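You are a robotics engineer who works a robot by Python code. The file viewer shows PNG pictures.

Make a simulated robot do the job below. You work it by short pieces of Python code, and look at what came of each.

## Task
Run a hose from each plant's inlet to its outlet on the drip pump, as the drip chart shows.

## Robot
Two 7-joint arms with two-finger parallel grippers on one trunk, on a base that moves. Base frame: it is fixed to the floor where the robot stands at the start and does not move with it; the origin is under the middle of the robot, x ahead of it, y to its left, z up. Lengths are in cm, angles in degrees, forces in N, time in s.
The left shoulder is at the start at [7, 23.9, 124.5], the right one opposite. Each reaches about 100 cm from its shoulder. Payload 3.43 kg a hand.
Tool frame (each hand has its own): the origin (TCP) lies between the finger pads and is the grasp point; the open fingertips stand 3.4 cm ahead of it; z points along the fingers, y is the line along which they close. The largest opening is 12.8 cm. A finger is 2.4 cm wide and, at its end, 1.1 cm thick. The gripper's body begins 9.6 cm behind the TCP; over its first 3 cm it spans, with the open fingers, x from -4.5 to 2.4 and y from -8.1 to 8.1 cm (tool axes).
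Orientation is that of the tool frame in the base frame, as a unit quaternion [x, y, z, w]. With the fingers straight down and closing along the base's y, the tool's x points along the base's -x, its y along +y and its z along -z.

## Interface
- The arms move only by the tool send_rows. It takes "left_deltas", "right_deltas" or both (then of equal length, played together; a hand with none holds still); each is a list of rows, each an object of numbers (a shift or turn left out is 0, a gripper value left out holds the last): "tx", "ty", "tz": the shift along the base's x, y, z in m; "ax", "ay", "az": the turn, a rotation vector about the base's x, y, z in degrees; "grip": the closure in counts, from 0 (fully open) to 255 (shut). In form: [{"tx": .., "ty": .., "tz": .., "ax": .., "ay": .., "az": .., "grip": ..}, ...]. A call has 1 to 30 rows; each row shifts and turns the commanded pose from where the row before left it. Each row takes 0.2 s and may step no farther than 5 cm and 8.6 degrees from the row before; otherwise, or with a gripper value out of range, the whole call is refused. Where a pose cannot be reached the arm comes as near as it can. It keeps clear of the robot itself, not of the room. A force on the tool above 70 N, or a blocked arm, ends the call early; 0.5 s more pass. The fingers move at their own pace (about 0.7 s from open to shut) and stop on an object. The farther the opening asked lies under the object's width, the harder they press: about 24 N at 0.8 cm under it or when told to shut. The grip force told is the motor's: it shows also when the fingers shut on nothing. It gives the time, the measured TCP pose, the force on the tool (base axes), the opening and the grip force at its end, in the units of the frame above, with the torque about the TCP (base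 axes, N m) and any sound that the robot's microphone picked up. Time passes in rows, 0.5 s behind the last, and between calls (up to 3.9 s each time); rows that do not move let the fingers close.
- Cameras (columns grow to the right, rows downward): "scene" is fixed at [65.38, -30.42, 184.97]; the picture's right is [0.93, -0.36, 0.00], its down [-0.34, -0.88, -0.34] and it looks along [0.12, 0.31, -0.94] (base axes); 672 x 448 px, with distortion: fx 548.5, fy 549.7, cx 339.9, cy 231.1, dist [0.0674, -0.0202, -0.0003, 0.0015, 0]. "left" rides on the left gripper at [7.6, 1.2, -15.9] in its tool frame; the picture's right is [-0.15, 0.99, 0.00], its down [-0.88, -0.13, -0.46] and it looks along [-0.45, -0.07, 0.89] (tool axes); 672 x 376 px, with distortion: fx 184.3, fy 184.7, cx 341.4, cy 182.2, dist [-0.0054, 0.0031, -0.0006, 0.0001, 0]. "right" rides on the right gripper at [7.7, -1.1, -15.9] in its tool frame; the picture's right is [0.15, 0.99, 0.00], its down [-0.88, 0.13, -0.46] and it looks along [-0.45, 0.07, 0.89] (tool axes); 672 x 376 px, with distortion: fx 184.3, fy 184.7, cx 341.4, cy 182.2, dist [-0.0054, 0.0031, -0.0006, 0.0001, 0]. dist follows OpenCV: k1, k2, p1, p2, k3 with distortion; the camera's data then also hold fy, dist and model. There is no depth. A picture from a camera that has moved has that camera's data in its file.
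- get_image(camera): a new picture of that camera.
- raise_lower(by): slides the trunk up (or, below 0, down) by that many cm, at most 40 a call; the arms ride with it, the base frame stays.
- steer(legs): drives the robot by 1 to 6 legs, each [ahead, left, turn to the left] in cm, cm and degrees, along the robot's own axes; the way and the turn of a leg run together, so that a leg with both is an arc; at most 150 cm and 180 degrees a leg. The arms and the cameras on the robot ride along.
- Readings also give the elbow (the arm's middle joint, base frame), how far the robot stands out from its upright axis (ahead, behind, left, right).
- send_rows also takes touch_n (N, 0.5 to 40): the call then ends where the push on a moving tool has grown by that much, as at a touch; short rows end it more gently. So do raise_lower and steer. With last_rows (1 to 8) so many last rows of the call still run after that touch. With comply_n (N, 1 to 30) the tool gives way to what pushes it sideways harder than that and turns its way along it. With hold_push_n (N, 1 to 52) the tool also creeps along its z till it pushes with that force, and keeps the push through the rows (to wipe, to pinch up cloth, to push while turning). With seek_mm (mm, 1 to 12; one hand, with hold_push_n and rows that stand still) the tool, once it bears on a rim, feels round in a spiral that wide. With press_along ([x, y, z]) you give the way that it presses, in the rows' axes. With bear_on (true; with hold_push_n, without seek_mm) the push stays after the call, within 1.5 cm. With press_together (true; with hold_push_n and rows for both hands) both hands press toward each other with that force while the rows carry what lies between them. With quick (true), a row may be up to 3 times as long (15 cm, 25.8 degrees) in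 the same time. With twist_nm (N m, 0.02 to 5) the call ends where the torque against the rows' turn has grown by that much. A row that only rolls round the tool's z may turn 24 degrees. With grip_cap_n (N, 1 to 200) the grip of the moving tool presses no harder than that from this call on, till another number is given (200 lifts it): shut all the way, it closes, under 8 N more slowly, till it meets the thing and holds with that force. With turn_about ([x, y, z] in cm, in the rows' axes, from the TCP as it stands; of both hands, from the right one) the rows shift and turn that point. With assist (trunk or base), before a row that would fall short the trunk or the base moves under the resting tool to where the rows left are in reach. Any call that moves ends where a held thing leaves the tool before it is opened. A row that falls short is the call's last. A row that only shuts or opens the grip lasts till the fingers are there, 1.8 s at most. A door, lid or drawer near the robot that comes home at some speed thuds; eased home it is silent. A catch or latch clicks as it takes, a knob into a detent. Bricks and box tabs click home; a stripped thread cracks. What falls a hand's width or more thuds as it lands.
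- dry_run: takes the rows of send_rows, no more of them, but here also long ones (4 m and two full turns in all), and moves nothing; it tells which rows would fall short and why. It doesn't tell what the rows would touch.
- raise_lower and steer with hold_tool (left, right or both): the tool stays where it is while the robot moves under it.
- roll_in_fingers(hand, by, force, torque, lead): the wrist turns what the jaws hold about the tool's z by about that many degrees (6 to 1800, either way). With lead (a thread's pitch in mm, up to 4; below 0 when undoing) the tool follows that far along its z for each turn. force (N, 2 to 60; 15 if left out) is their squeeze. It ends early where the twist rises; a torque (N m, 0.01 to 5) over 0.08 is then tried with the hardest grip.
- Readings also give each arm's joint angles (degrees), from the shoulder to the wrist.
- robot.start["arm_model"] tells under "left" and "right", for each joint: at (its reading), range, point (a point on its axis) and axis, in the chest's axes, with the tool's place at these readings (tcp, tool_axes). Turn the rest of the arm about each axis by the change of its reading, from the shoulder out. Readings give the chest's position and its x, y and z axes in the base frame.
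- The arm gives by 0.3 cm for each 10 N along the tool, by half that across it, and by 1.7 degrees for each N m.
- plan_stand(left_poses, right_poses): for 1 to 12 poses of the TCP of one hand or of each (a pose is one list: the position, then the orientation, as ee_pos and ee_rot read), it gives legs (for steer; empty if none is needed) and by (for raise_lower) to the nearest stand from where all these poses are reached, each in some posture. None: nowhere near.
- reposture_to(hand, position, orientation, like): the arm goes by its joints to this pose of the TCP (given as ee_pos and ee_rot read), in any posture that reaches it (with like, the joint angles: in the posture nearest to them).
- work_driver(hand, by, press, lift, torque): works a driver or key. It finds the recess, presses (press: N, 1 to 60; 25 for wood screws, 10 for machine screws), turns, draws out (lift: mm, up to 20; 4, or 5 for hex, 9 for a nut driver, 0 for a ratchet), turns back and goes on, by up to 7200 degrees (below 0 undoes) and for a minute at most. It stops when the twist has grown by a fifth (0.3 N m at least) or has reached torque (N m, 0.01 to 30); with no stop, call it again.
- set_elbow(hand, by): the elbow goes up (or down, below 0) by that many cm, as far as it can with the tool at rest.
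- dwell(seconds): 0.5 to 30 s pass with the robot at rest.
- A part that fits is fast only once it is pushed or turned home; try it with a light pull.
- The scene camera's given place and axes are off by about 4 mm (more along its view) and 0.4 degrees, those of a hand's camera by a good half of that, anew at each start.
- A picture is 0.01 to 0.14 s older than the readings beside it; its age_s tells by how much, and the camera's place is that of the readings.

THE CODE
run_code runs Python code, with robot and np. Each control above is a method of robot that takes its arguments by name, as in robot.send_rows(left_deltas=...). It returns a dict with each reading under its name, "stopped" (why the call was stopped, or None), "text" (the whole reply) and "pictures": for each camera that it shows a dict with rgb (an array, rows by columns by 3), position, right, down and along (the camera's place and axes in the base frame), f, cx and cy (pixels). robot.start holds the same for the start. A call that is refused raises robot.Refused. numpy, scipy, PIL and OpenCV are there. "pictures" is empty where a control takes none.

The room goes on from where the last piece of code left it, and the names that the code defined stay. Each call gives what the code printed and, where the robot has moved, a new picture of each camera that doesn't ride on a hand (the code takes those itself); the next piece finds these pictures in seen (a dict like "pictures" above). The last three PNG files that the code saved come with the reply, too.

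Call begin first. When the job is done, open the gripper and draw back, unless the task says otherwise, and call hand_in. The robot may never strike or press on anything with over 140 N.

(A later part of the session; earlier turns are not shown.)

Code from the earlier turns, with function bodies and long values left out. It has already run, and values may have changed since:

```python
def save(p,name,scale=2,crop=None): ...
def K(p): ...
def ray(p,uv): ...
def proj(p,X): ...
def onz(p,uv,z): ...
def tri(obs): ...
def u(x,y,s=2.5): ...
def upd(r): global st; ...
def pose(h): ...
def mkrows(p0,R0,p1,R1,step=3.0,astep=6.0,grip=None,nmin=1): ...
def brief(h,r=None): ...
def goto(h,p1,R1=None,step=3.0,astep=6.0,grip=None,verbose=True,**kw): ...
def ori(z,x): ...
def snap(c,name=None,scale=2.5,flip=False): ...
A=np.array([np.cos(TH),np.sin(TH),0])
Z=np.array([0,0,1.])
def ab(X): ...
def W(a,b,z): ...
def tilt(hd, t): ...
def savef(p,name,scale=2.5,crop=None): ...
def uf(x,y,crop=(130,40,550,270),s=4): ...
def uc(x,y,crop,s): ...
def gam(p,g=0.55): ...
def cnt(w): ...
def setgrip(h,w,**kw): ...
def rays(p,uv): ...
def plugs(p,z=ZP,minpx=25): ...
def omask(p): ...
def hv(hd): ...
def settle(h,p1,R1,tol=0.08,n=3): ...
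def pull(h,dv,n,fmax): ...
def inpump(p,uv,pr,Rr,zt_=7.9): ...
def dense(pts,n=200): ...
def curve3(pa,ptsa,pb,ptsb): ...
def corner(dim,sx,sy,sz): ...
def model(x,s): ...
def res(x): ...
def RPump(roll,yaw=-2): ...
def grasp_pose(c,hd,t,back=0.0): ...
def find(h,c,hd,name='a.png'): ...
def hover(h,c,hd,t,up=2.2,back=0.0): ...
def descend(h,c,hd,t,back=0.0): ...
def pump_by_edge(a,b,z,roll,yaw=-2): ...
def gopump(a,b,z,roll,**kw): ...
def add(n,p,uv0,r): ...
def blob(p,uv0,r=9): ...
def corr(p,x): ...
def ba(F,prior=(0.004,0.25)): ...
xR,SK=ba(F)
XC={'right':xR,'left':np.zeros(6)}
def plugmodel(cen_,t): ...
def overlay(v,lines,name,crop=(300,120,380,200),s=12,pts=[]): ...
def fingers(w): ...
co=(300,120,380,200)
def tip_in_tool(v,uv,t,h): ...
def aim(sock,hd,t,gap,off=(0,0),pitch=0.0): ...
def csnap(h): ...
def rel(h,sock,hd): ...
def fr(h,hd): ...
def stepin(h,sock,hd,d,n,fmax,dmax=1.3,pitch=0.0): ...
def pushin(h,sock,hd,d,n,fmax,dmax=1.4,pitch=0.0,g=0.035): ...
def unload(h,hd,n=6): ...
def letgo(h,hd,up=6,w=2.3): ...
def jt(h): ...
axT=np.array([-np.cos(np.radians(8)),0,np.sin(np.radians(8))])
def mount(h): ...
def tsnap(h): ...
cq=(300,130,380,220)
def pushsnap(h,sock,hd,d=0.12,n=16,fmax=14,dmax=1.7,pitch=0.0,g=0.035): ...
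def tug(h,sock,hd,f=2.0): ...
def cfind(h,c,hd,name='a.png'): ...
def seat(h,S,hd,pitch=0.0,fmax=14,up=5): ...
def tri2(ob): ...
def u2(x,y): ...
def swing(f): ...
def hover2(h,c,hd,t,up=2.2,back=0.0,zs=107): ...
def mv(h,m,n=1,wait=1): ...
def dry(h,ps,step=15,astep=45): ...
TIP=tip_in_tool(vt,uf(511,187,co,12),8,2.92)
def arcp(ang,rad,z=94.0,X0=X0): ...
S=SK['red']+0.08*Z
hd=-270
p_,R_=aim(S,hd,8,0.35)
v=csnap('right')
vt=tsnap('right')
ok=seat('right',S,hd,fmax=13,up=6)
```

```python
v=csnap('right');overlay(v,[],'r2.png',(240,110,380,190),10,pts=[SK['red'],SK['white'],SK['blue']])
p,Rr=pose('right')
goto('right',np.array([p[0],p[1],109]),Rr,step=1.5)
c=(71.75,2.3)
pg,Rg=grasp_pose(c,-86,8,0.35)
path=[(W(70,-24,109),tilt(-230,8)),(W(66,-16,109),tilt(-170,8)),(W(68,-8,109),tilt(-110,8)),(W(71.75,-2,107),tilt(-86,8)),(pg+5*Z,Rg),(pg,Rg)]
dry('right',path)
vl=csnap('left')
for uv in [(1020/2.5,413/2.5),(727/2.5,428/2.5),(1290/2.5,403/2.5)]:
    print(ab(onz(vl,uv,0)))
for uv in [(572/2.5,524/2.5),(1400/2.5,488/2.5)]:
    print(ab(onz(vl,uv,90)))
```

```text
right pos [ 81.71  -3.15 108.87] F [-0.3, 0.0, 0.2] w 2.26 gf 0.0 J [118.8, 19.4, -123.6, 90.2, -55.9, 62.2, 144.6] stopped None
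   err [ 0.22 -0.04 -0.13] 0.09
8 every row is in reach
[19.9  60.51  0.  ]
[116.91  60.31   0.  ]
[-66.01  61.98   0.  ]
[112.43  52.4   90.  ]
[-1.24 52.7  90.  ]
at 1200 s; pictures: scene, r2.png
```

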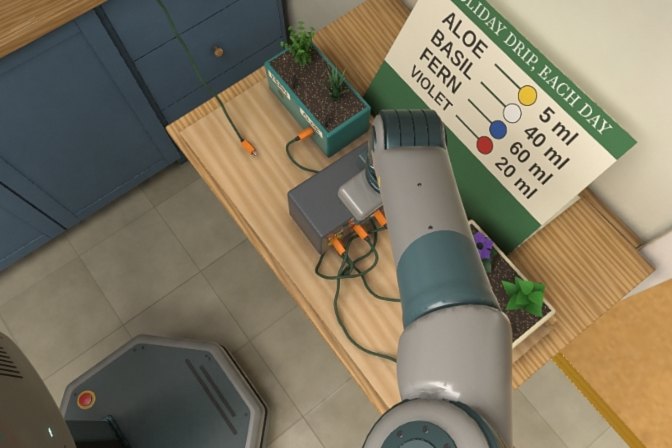

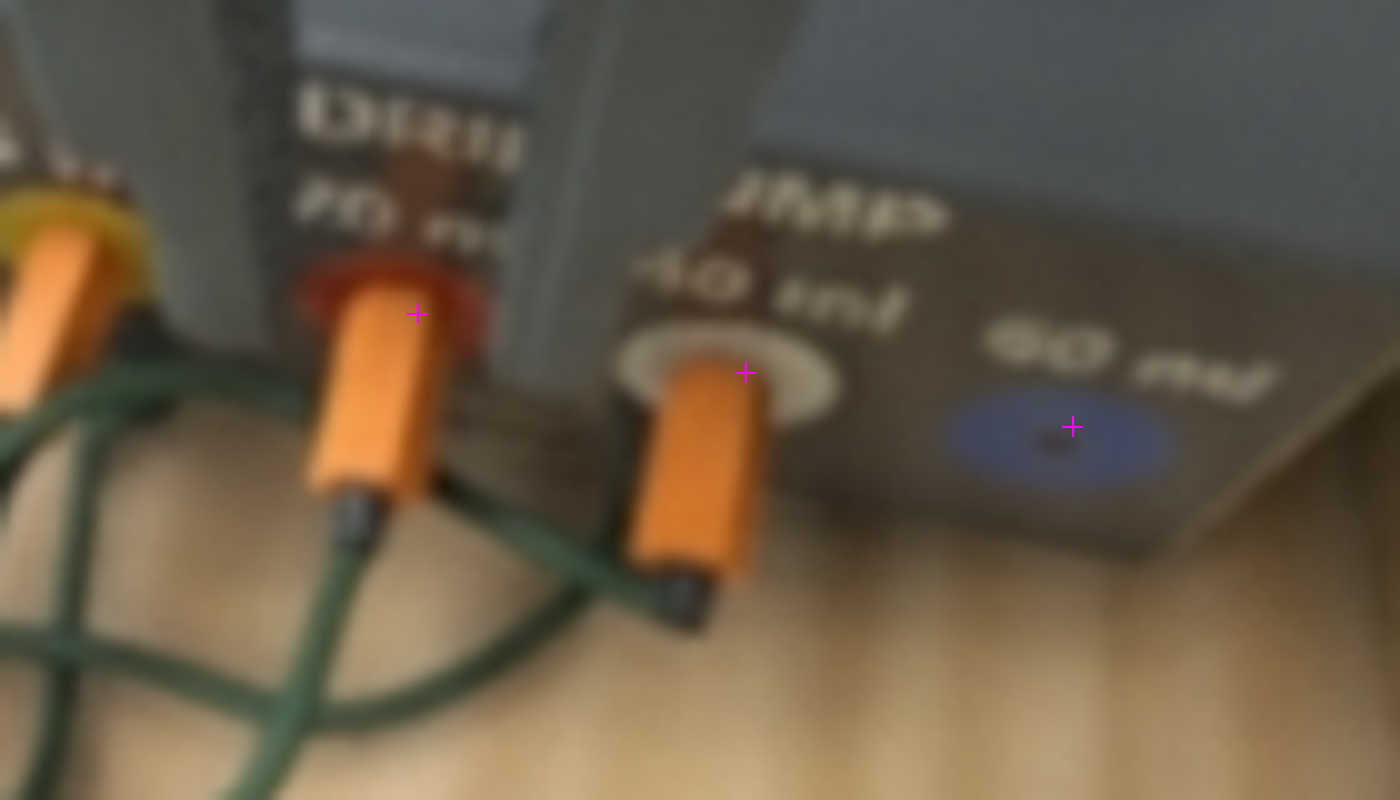

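```python
goto('left',W(70,40,120),tilt(95,-10),step=1.0,touch_n=4)
for p_,R_ in path[:4]:
    r=goto('right',p_,R_,step=1.5,astep=7,verbose=False)
    if r['stopped']: print(r['stopped']);break
brief('right')
setgrip('right',3.4)
c,h3=cfind('right',(71.75,2.3),-86)
```

```text
left pos [ 55.24  58.95 119.93] F [0.0, 0.4, 0.2] w 1.38 gf 24.4 J [125.4, 67.5, -112.2, 71.4, -71.1, 102.8, -80.0] stopped None
   err [-0.01  0.23 -0.07] 0.17
right pos [ 69.01  19.12 107.07] F [0.7, 0.0, 0.5] w 2.26 gf 0.2 J [102.7, -13.6, -99.6, 64.9, -76.1, 91.3, -17.6] stopped None
right pos [ 69.05  19.1  107.06] F [0.3, -0.9, 0.5] w 3.46 gf 0.0 J [102.7, -13.6, -99.6, 64.9, -76.0, 91.3, -17.6] stopped None
plug [71.87  2.23] ang 92.1 L 2.76 W 1.43 n 177 [349.32  93.93]
plug [82.47 -5.61] ang 175.4 L 3.29 W 1.67 n 147 [394.37 152.46]
-> [71.87  2.23] -87.9
at 1217 s; pictures: scene, a.png
```

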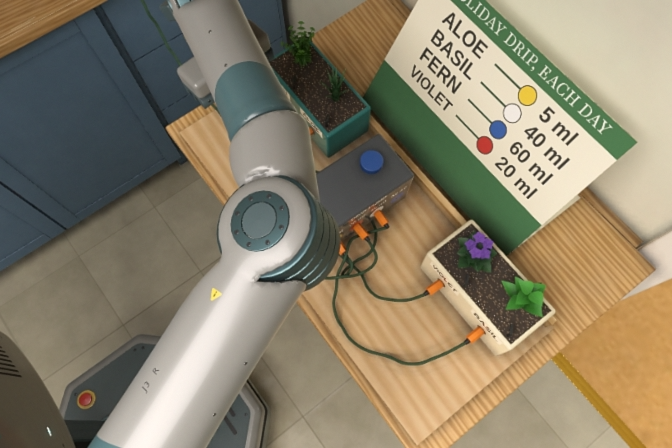

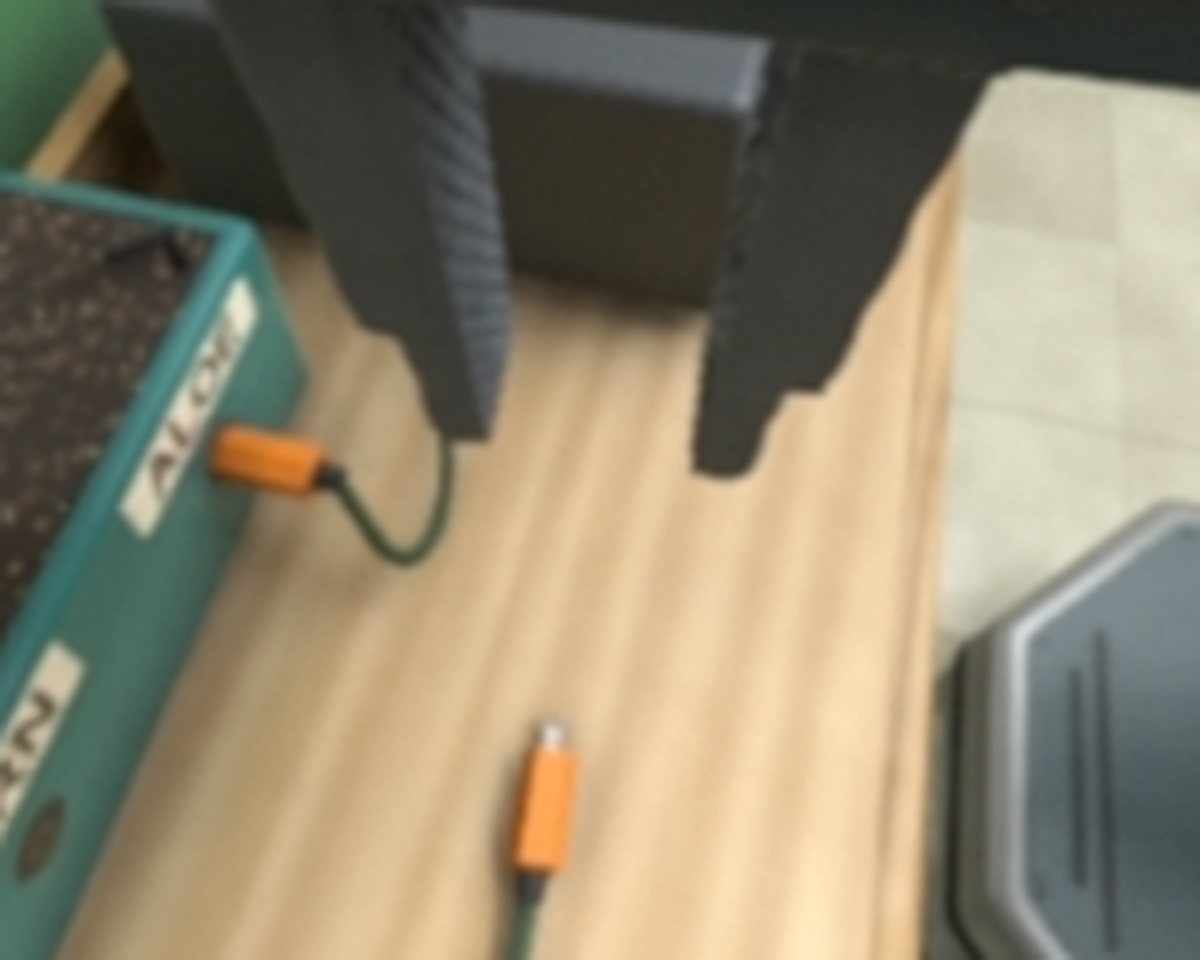

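```python
va=csnap('right')
ok=hover2('right',c,h3,8,up=2.2,back=0.35,zs=106)
vb=csnap('right')
c,h3=cfind('right',c,h3)
for nm,vv in (('fa.png',va),('fb.png',vb)):
    q=proj(vv,SK['fern']);print(q)
    x0,y0=int(q[0])-30,int(q[1])-30
    overlay(vv,[],nm,(x0,y0,x0+60,y0+60),12,pts=[SK['fern']]);print((x0,y0,x0+60,y0+60))
```

```text
settled [71.76  2.97 94.91] err [-0.07 -0.04 -0.05] 0.24
plug [55.04  9.59] ang 28.9 L 0.66 W 0.65 n 66 [168.97  52.86]
plug [71.77  2.19] ang 95.3 L 2.91 W 1.46 n 270 [339.35 158.25]
plug [84.72 -7.85] ang 139.4 L 2.12 W 1.08 n 67 [409.61 229.64]
-> [71.77  2.19] -84.7
[431.94  87.47]
(401, 57, 461, 117)
[453.52 159.5 ]
(423, 129, 483, 189)
at 1225 s; pictures: scene, a.png, fa.png, fb.png
```

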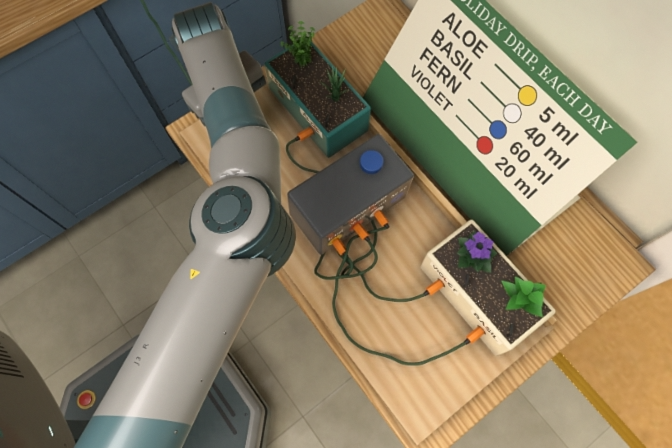

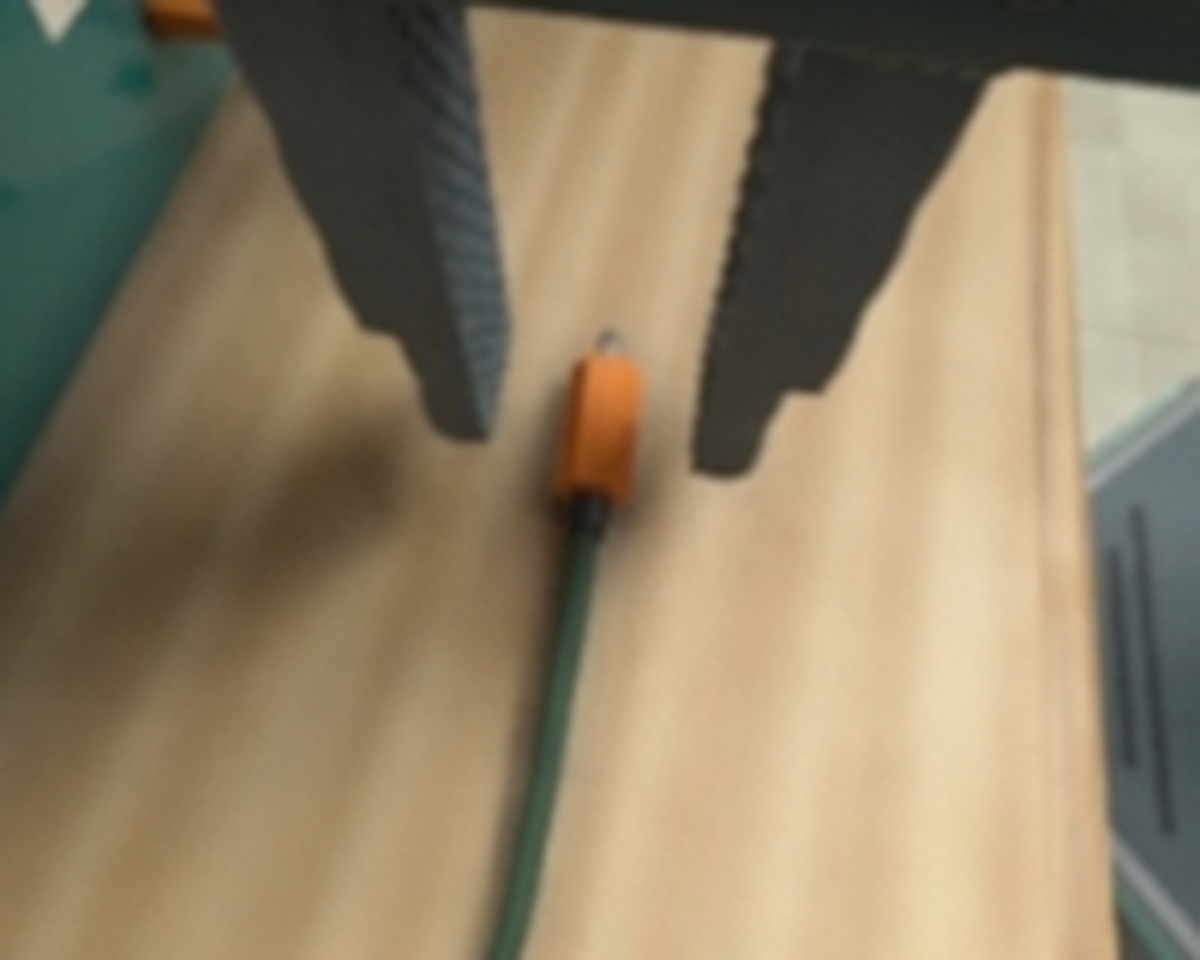

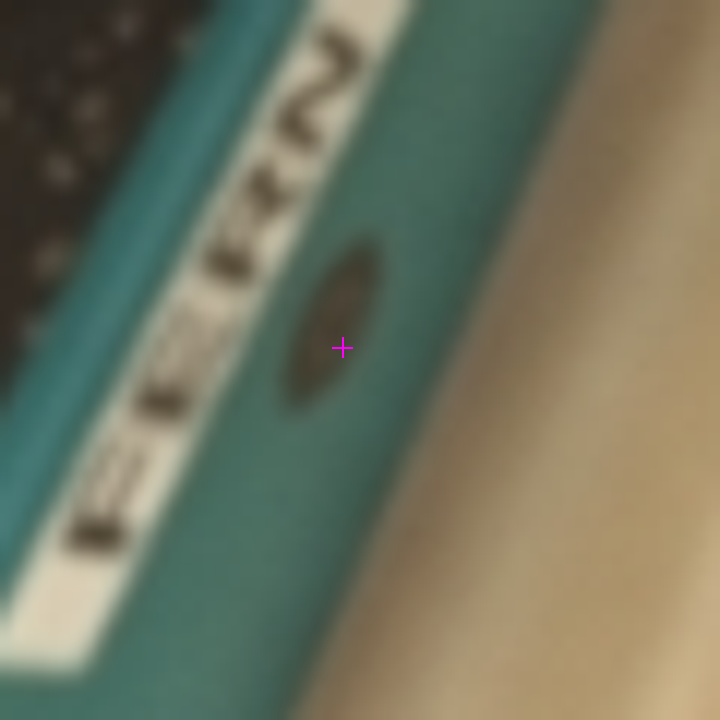

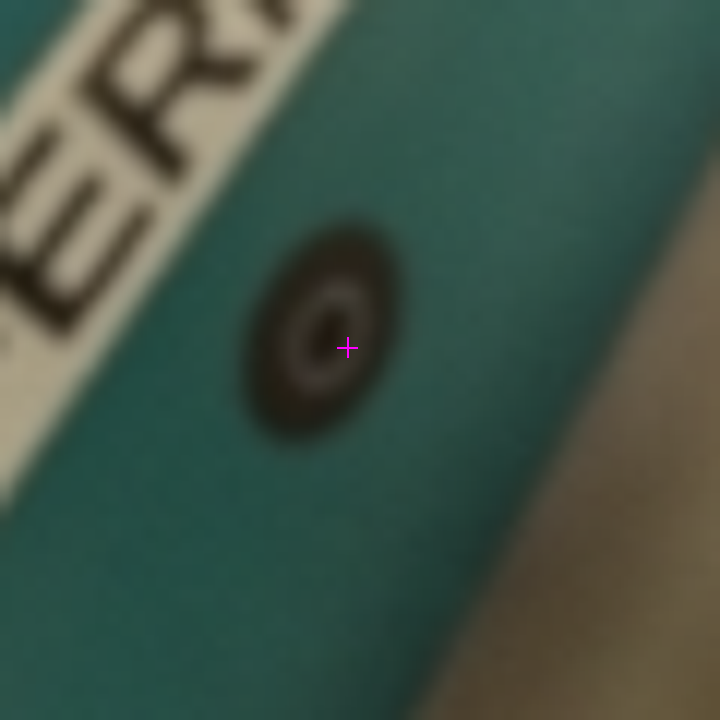

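```python
ua=uf(334,326,(401,57,461,117),12);ub=uf(328,337,(423,129,483,189),12)
X,res=tri2([(va,ua),(vb,ub)]);print(ab(X),res,ab(onz(vb,ub,93.35)),ab(onz(va,ua,93.35)))
ok=descend('right',c,-86.5,8,back=0.35)
vt=tsnap('right');overlay(vt,[[TIP-4*axT,TIP+4*axT]],'r1.png',co,12,pts=[TIP])
vc=csnap('right');q=proj(vc,SK['fern']);x0,y0=int(q[0])-30,int(q[1])-30
overlay(vc,[],'fc.png',(x0,y0,x0+60,y0+60),12,pts=[SK['fern']]);print((x0,y0,x0+60,y0+60))
```

```text
[82.83  5.87 93.1 ] [0.04, 0.04] [82.69  5.99 93.35] [82.69  5.86 93.35]
settled [71.76  2.95 94.49] err [0.03 0.01 0.03] 0.21
touch dz 0.01 lateral [-0.    0.07] stopped
right pos [67.72 23.78 92.78] F [-0.7, 0.1, -0.2] w 1.38 gf 23.4 J [90.0, -22.8, -106.2, 51.5, -83.0, 84.5, -20.1] stopped None
(434, 140, 494, 200)
at 1230 s; pictures: scene, r1.png, fc.png
```

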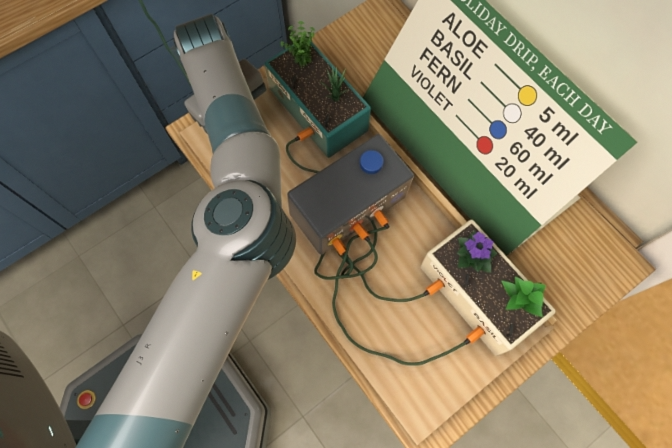

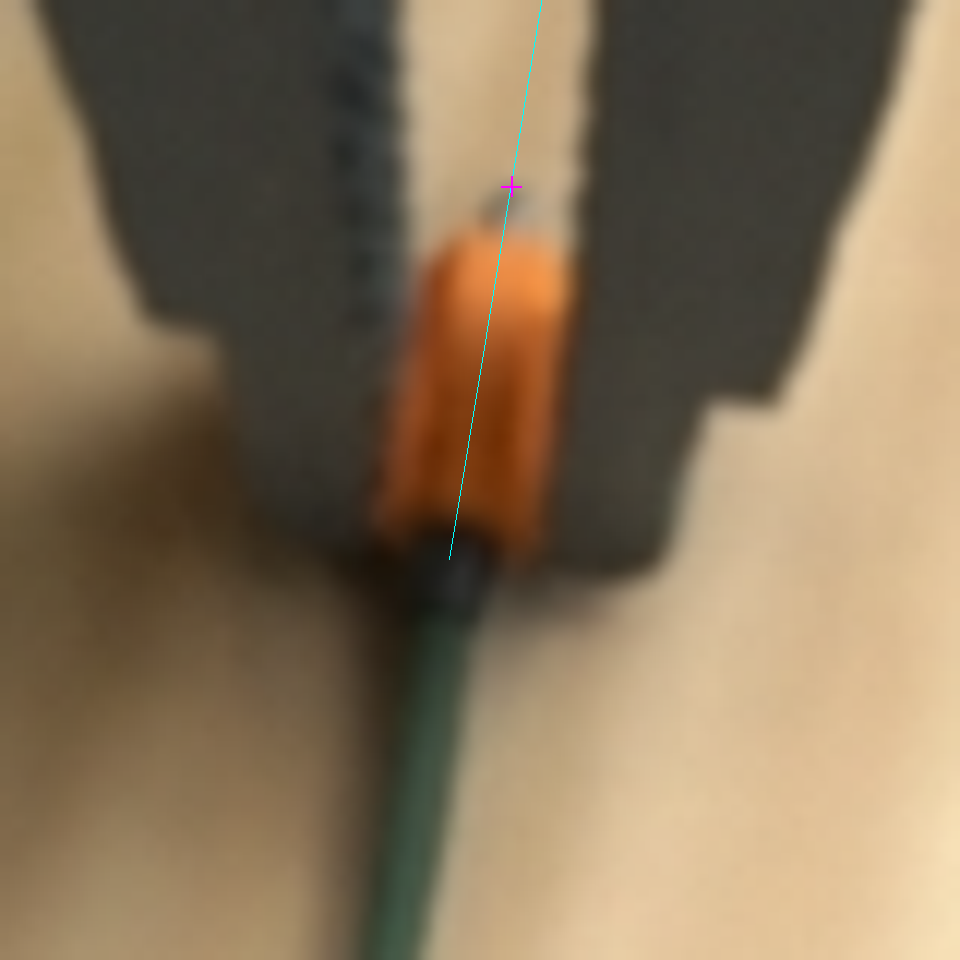

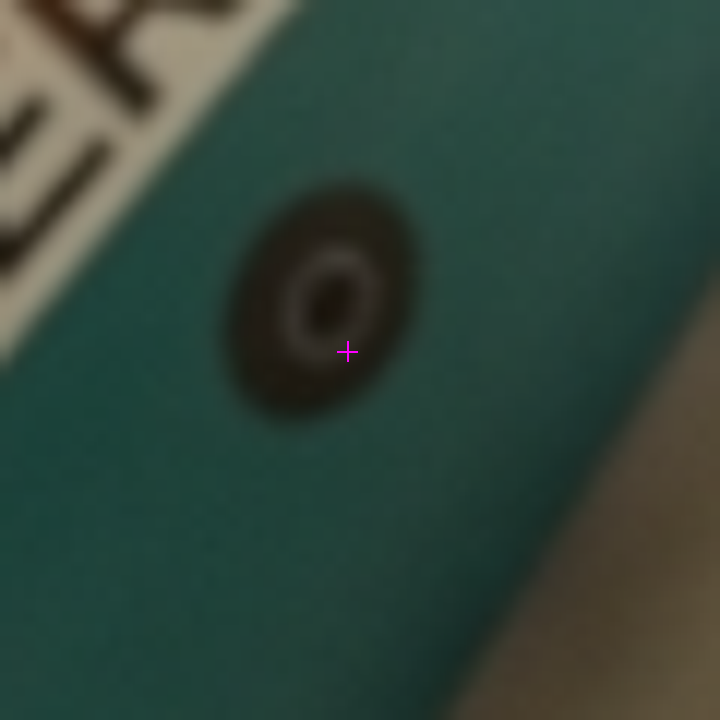

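```python
print(XC)
TIPR=tip_in_tool(vt,uf(511,190,co,12),8,2.9);print(TIPR)
uc=uf(328,303,(434,140,494,200),12)
X,res=tri2([(va,ua),(vb,ub),(vc,uc)]);print(ab(X),res,ab(onz(vc,uc,93.35)))
SK['fern']=W(82.7,5.9,93.35)
pF,RF=aim(SK['fern'],-1,8,0.0)
dry('left',[(W(69.5,24,108),tilt(95,-10)),(W(69.5,7,98),tilt(95,-10)),(W(69.5,7,92.6),tilt(95,-10)),(W(69.5,6,92.6),tilt(95,8)),(W(69.5,6,99),tilt(95,8)),(W(72,6,100),tilt(45,8)),(pF-3*A+2*Z,RF),(pF+1.6*A,RF)])
```

```text
{'right': array([ 0.  ,  0.  , -0.  ,  0.21,  0.22,  0.43]), 'left': array([0., 0., 0., 0., 0., 0.])}
[-2.48  0.07  3.28]
[82.62  5.9  93.53] [0.04, 0.15, 0.12] [82.87  5.7  93.35]
12 left hand would fall short: row 4, 5, 6, 7, 8, 9, 10, 11, 12 (row 4: the arm would meet the other arm; short by 9.2 cm and 0.0 degrees; the last pose is in reach with the trunk moved by -15.0 cm; with assist the robot looks for a place from which the rows are in reach)
at 1230 s; pictures: scene
```

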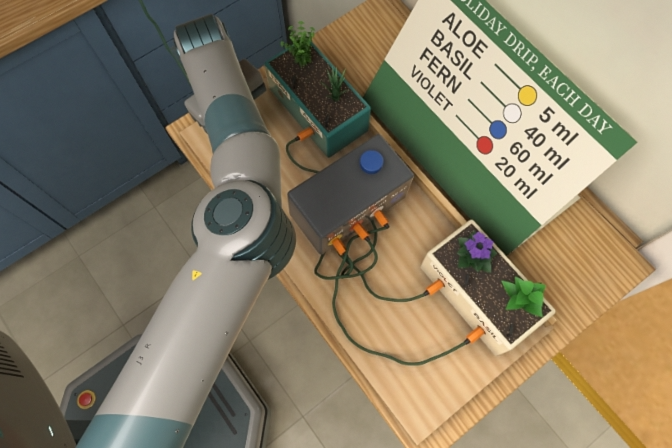

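```python
def goto2(pl,Rl,pr,Rr_,step=1.5,astep=6,**kw):
    l0,L0=pose('left');r0,R0=pose('right')
    n=max(len(mkrows(l0,L0,pl,Rl,step,astep)),len(mkrows(r0,R0,pr,Rr_,step,astep)))
    a_=mkrows(l0,L0,pl,Rl,step,astep,nmin=n);b_=mkrows(r0,R0,pr,Rr_,step,astep,nmin=n)
    for i in range(0,n,30):
        r=upd(robot.send_rows(left_deltas=a_[i:i+30],right_deltas=b_[i:i+30],**kw))
        if r['stopped']: break
    print('L',ab(pose('left')[0]),r['left_force'],r['left_width'],'R',ab(pose('right')[0]),r['right_force'],r['right_width'],r['stopped'])
    return r
p,Rr=pose('right')
goto('right',p+9*Z,Rr,step=1.0)
r=goto2(W(69.5,34,116),tilt(95,-10),W(68,-5,108),tilt(-90,8))
r=goto2(W(69.5,21,110),tilt(95,-10),W(66,-18,111),tilt(-95,8))
dry('left',[(W(69.5,14,104),tilt(95,-10)),(W(69.5,7,98),tilt(95,-10)),(W(69.5,7,92.6),tilt(95,-10)),(W(69.5,6,92.6),tilt(95,8)),(W(69.5,6,99),tilt(95,8)),(W(72,6,100),tilt(45,8)),(pF-3*A+2*Z,RF),(pF+1.6*A,RF)])
v=csnap('left');savef(v,'l.png',2.5)
```

```text
right pos [ 67.79  23.62 101.76] F [0.1, -0.5, -0.2] w 1.38 gf 24.3 J [97.6, -21.5, -101.2, 53.6, -79.1, 90.2, -20.1] stopped None
   err [ 0.07 -0.16 -0.02] 0.16
L [ 69.49  34.03 116.2 ] [-0.9, 0.5, -0.1] 1.38 R [ 68.14  -4.99 108.06] [0.4, -0.1, 0.1] 1.38 None
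L [ 69.52  20.83 109.82] [-0.6, -0.1, 0.2] 1.38 R [ 65.93 -17.94 111.07] [-0.8, -0.9, 0.3] 1.38 None
10 every row is in reach
at 1237 s; pictures: scene, l.png
```

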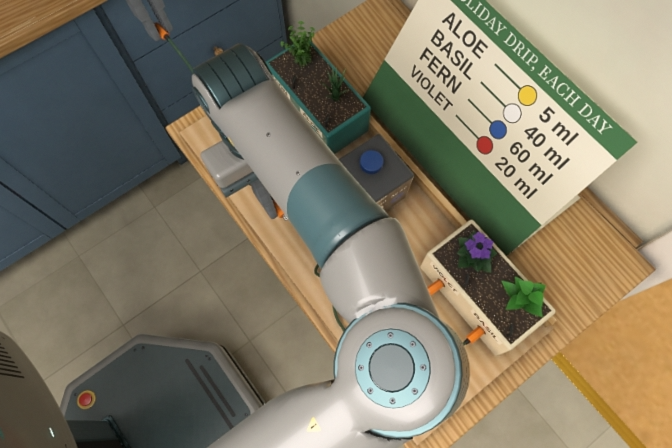

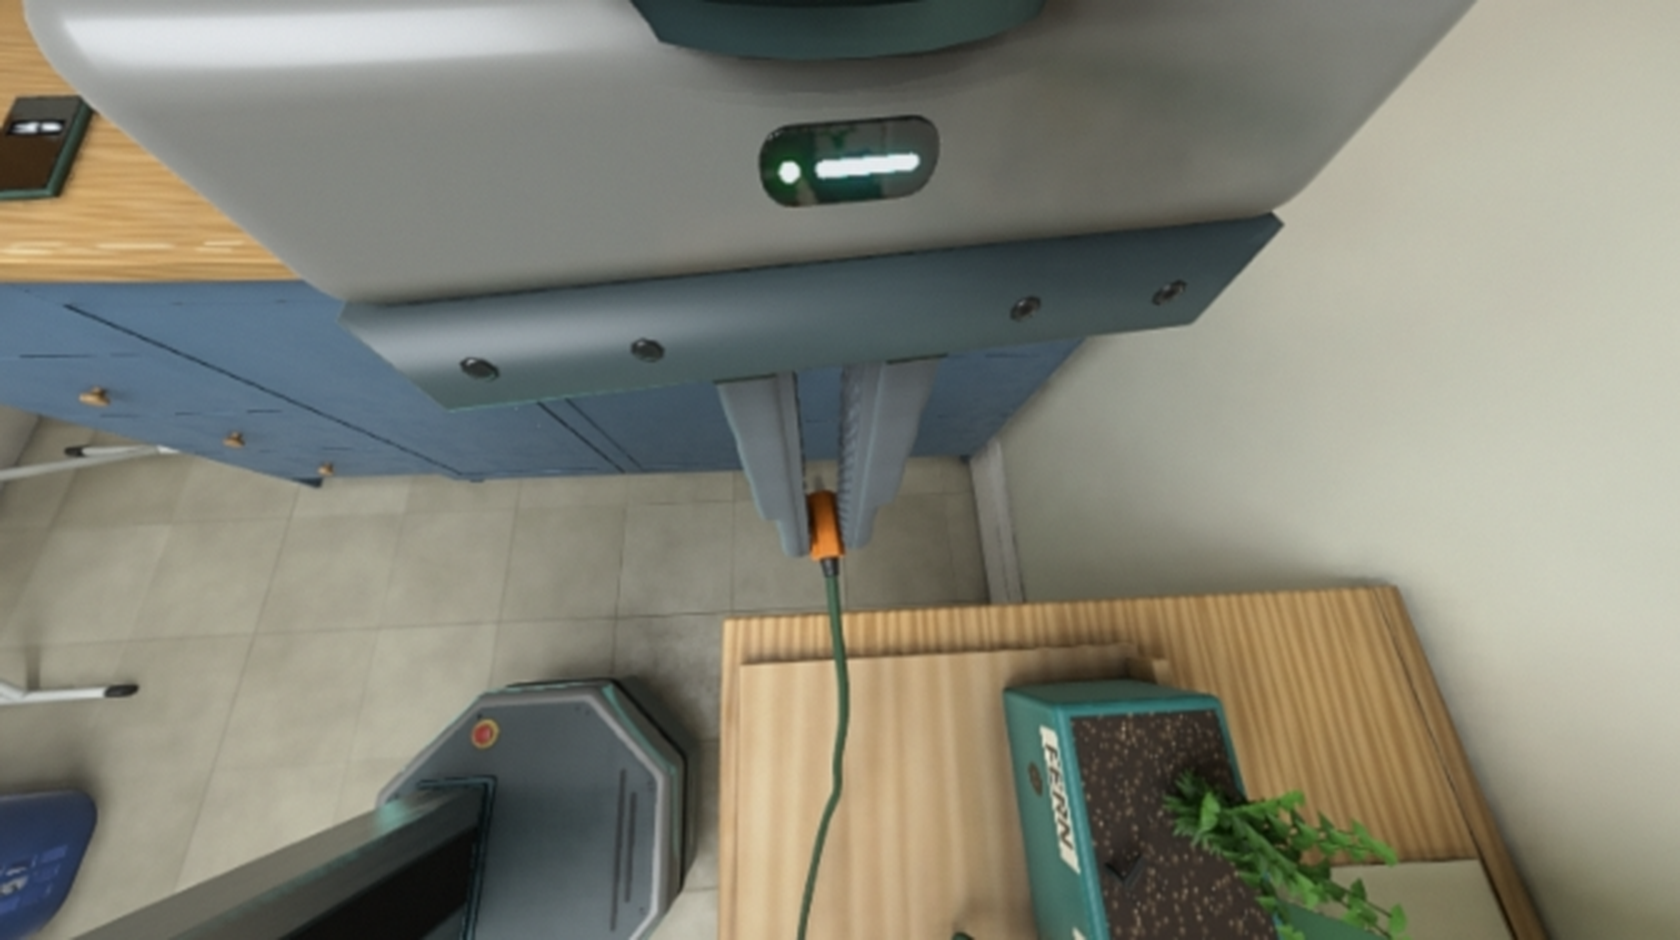

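```python
r=goto2(W(69.5,9,99),tilt(95,-10),W(66,-27,112),tilt(-95,8))
vl1=csnap('left')
settle('left',W(69.5,8.5,94.3),tilt(95,-10))
vl2=csnap('left');savef(vl2,'l.png',2.5)
vt=tsnap('left');overlay(vt,[],'l1.png',co,12)
r=goto('left',W(69.5,8.5,92.2),tilt(95,-10),step=0.15,touch_n=3)
print(ab(pose('left')[0]))
vt=tsnap('left');overlay(vt,[],'l2.png',co,12)
```

```text
L [69.24  9.03 99.16] [-0.6, 0.4, -0.7] 1.38 R [ 65.93 -27.05 111.86] [-0.2, 0.3, 0.4] 1.38 None
settled [69.42  8.39 94.48] err [-0.05 -0.13  0.18] 0.44
left pos [64.05 28.27 92.7 ] F [0.2, -0.2, 1.2] w 1.38 gf 23.9 J [101.2, 53.5, -118.3, 109.6, -84.5, 60.6, -32.9] stopped stopped in row 14 (left hand): the force on the tool changed by as much as was asked; the commanded pose now lies on the row's line, as far along as the tool got
   err [ 0.07 -0.18  0.5 ] 0.53
[69.52  8.31 92.7 ]
at 1247 s; pictures: scene, l.png, l1.png, l2.png
```

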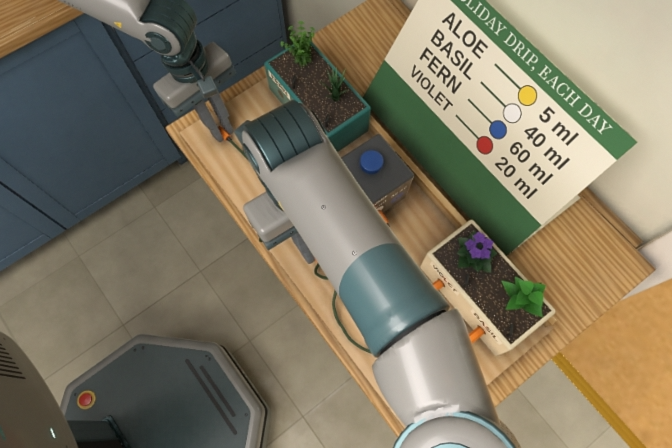

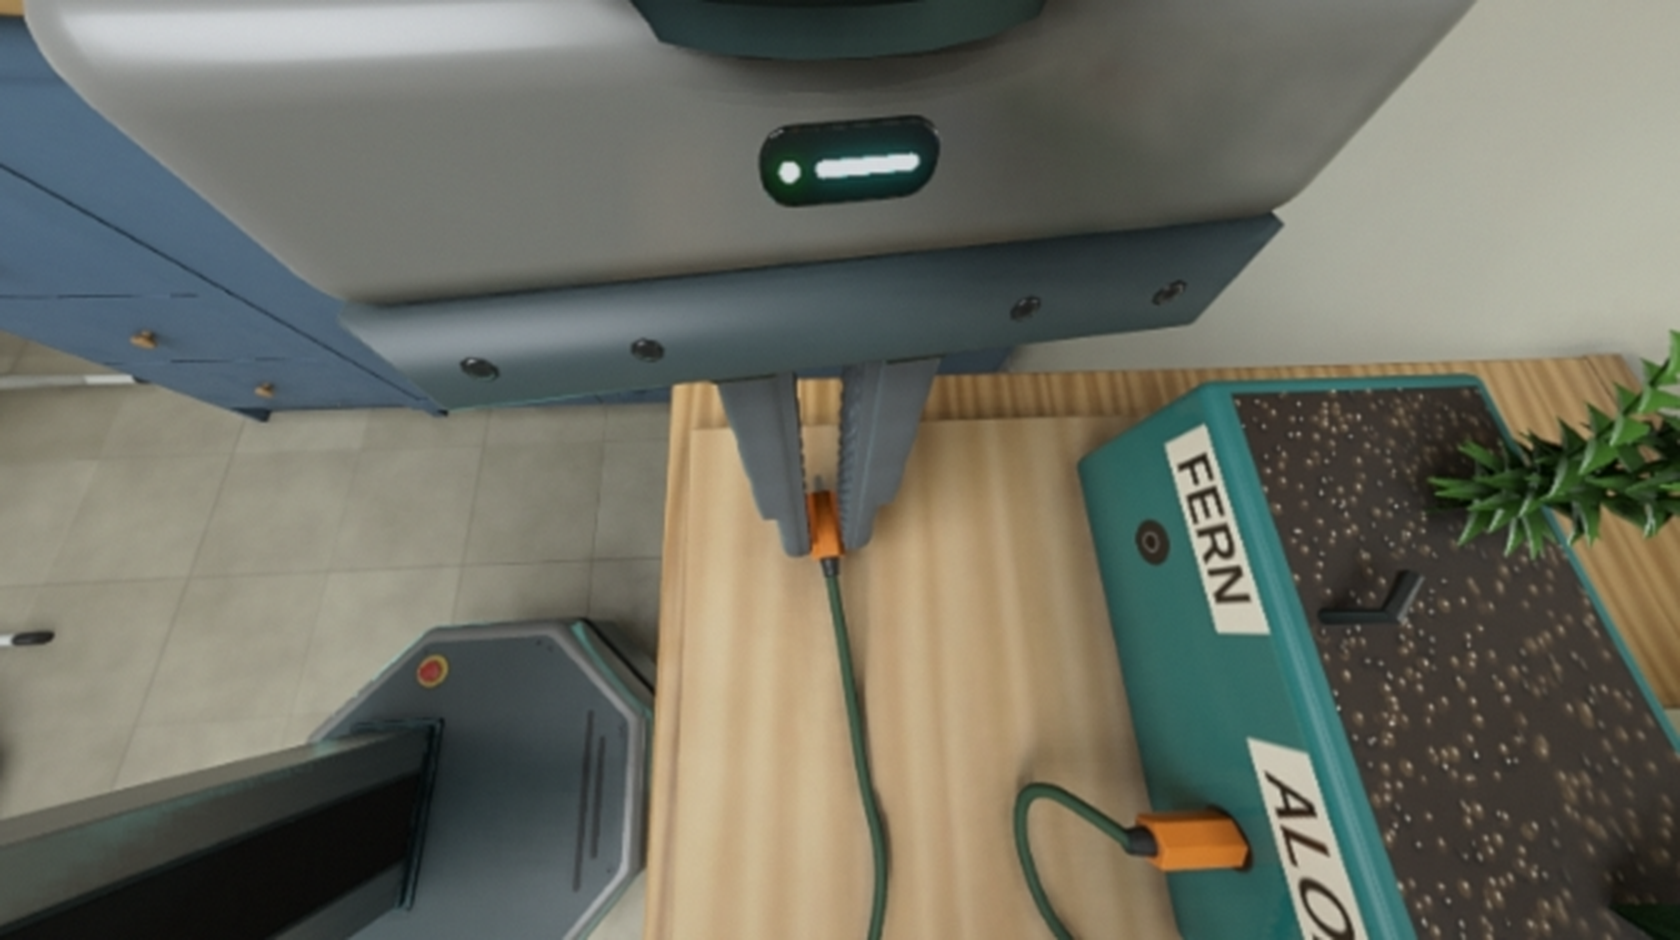

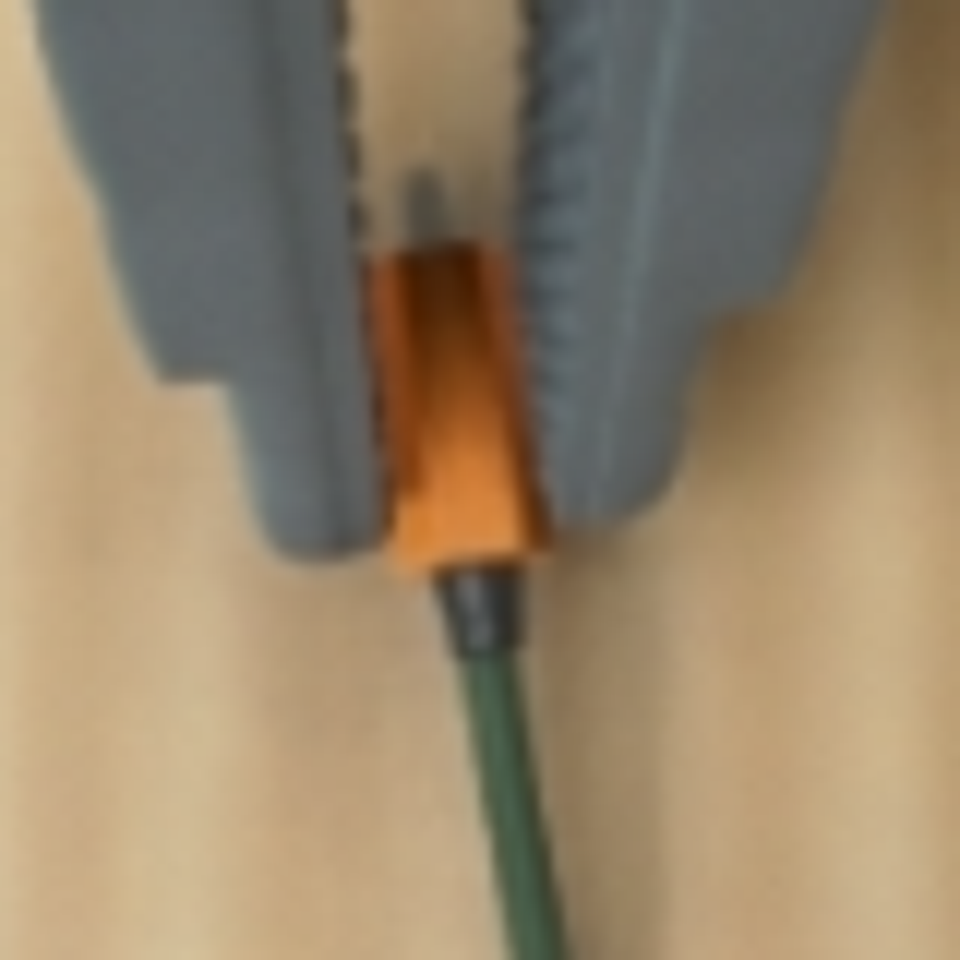

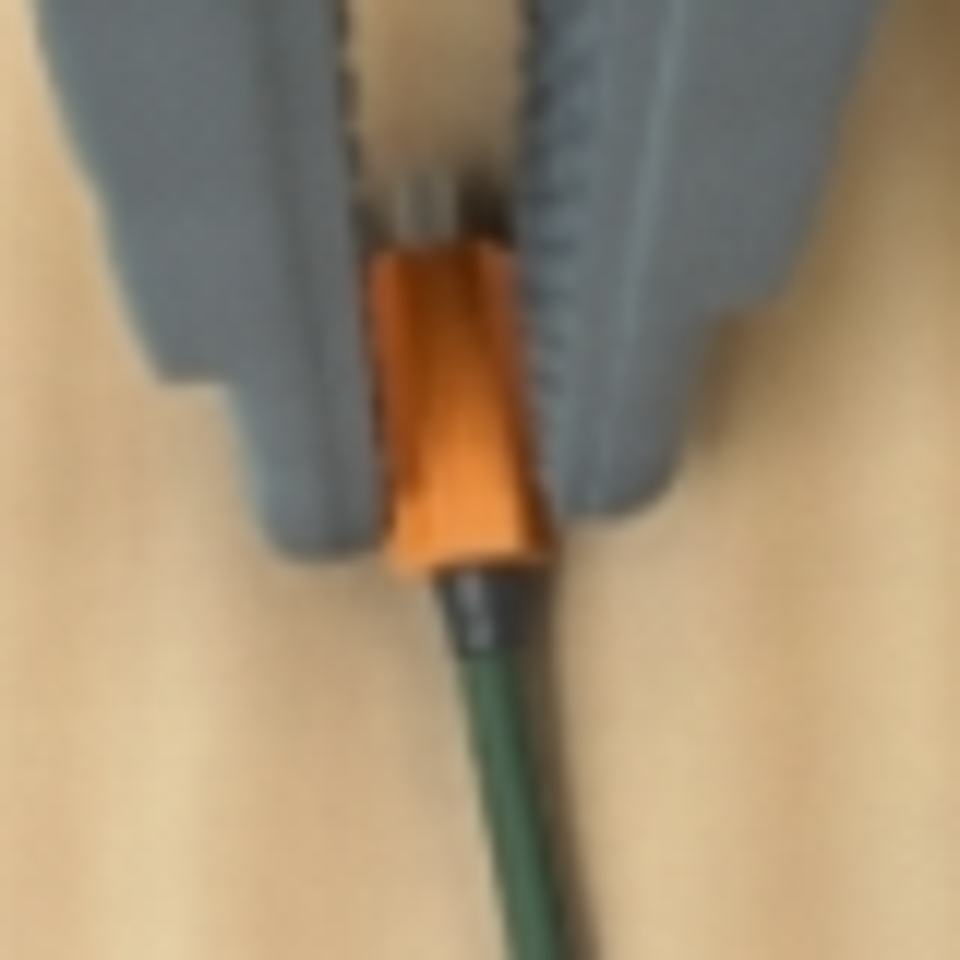

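```python
setgrip('left',2.1)
p,Rr=pose('left')
c0=ab(p+hv(95)*(2.85*np.tan(np.radians(-10))))[:2];print(c0)
mv('left',0.5*Z)
pg,Rg=grasp_pose(c0,95,8,0.35)
goto('left',pg+0.5*Z,Rg,step=0.3,astep=2.5,touch_n=3)
c,hl=cfind('left',c0,95,'l1.png')
vt=tsnap('left');overlay(vt,[],'l2.png',co,12)
```

```text
left pos [64.14 28.22 92.76] F [-0.1, -0.7, -0.1] w 2.05 gf 0.0 J [101.3, 53.1, -118.4, 109.6, -84.7, 61.0, -31.9] stopped None
[69.63  7.73]
left pos [64.71 27.19 93.37] F [0.1, 0.5, 0.0] w 2.05 gf 0.0 J [104.1, 41.6, -121.9, 109.7, -90.6, 72.9, -18.7] stopped None
   err [0.1  0.14 0.11] 0.47
plug [84.25 -4.59] ang 176.5 L 4.08 W 1.71 n 1469 [145.66  40.88]
plug [55.1  -2.39] ang 58.0 L 0.65 W 0.60 n 71 [516.97  50.25]
plug [69.59  7.72] ang 102.1 L 3.06 W 1.53 n 316 [343.56 167.98]
-> [69.59  7.72] 102.1
at 1252 s; pictures: scene, l1.png, l2.png
```

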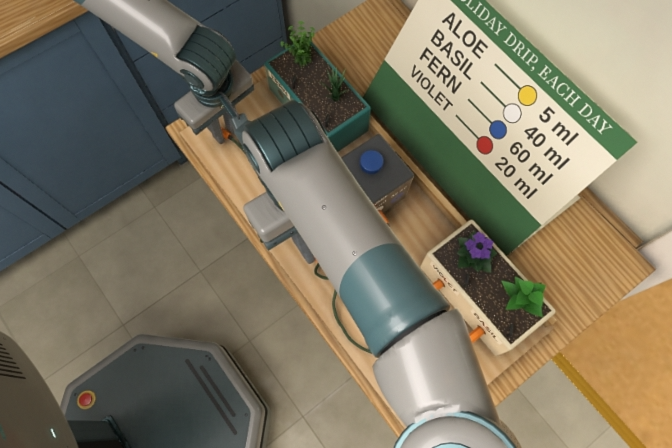

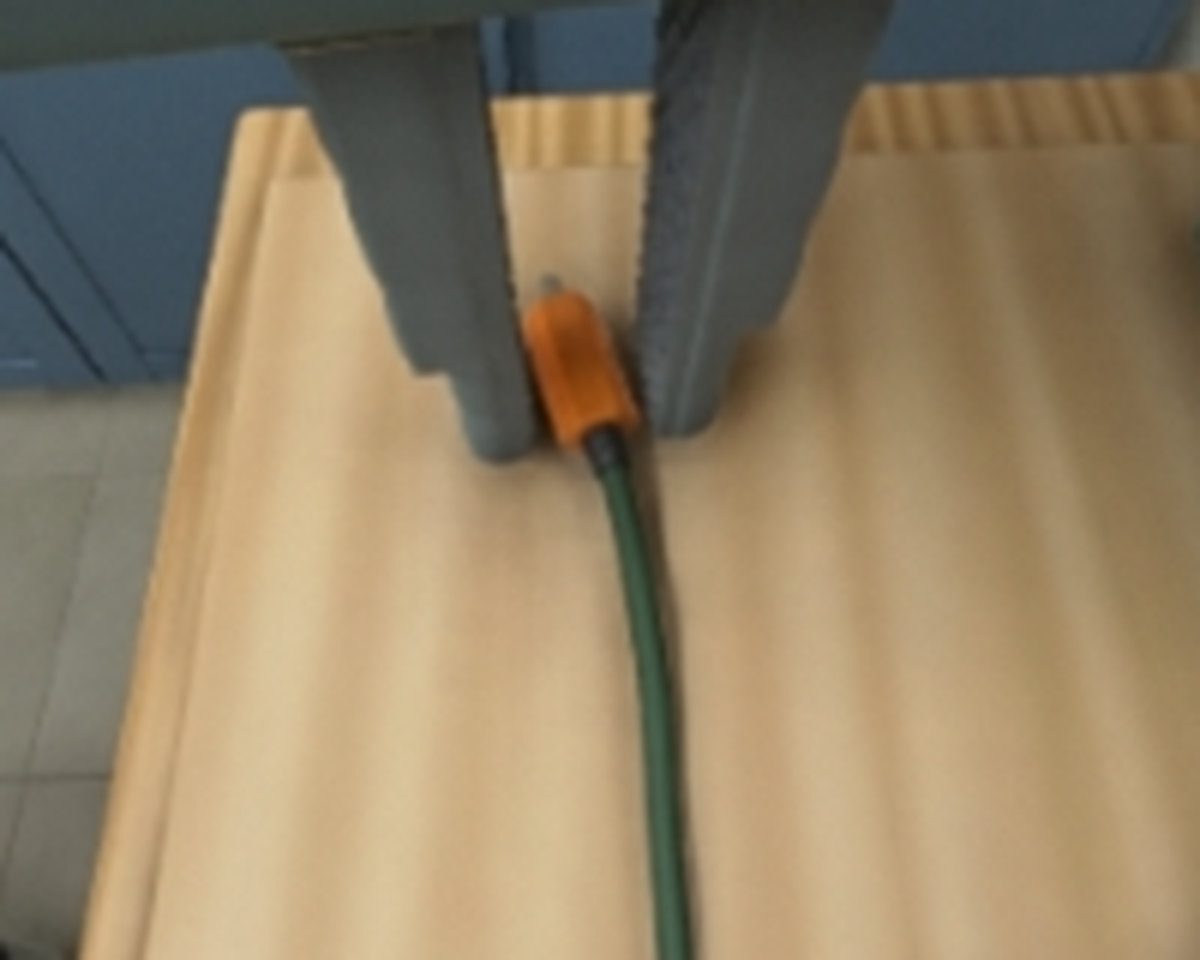

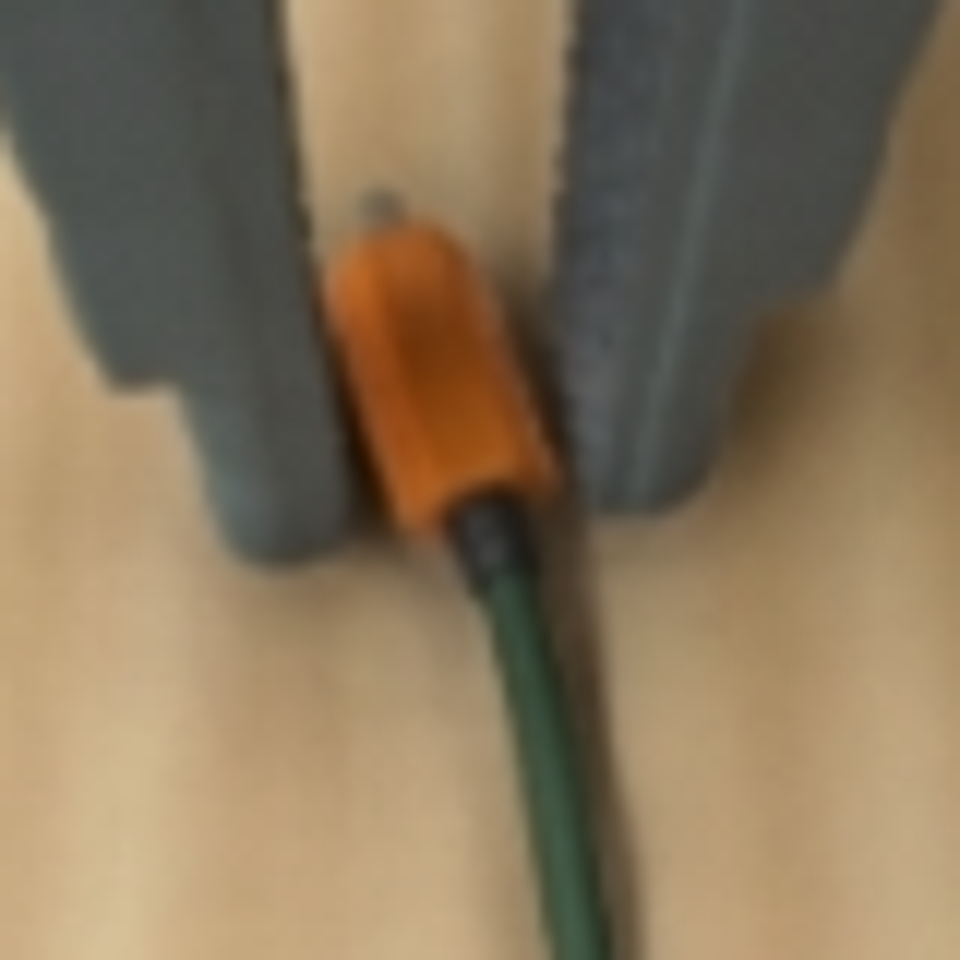

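```python
hl=101
pg,Rg=grasp_pose(c,hl,8,0.35)
settle('left',pg+0.5*Z,Rg)
r=goto('left',pg-0.5*Z,Rg,step=0.15,touch_n=3)
print('touch',ab(pose('left')[0]),ab(pg))
upd(robot.send_rows(left_deltas=[{'tz':0.0008}]));setgrip('left',0)
zgl=pose('left')[0][2]
vt=tsnap('left');overlay(vt,[],'l2.png',co,12)
vl3=csnap('left');savef(vl3,'l.png',2.5)
```

```text
settled [69.78  6.95 93.25] err [ 0.05 -0.01 -0.01] 0.25
left pos [64.71 27.07 92.84] F [-0.5, 0.4, 0.4] w 2.04 gf 0.1 J [103.8, 41.0, -122.5, 108.6, -89.3, 72.4, -14.1] stopped stopped in row 6 (left hand): the force on the tool changed by as much as was asked; the commanded pose now lies on the row's line, as far along as the tool got
   err [0.06 0.01 0.58] 0.21
touch [69.8   6.97 92.84] [69.74  6.98 92.76]
left pos [64.69 26.94 92.87] F [0.5, 0.0, 0.3] w 1.38 gf 24.5 J [103.8, 41.1, -122.4, 108.6, -89.2, 72.5, -14.1] stopped None
at 1255 s; pictures: scene, l2.png, l.png
```

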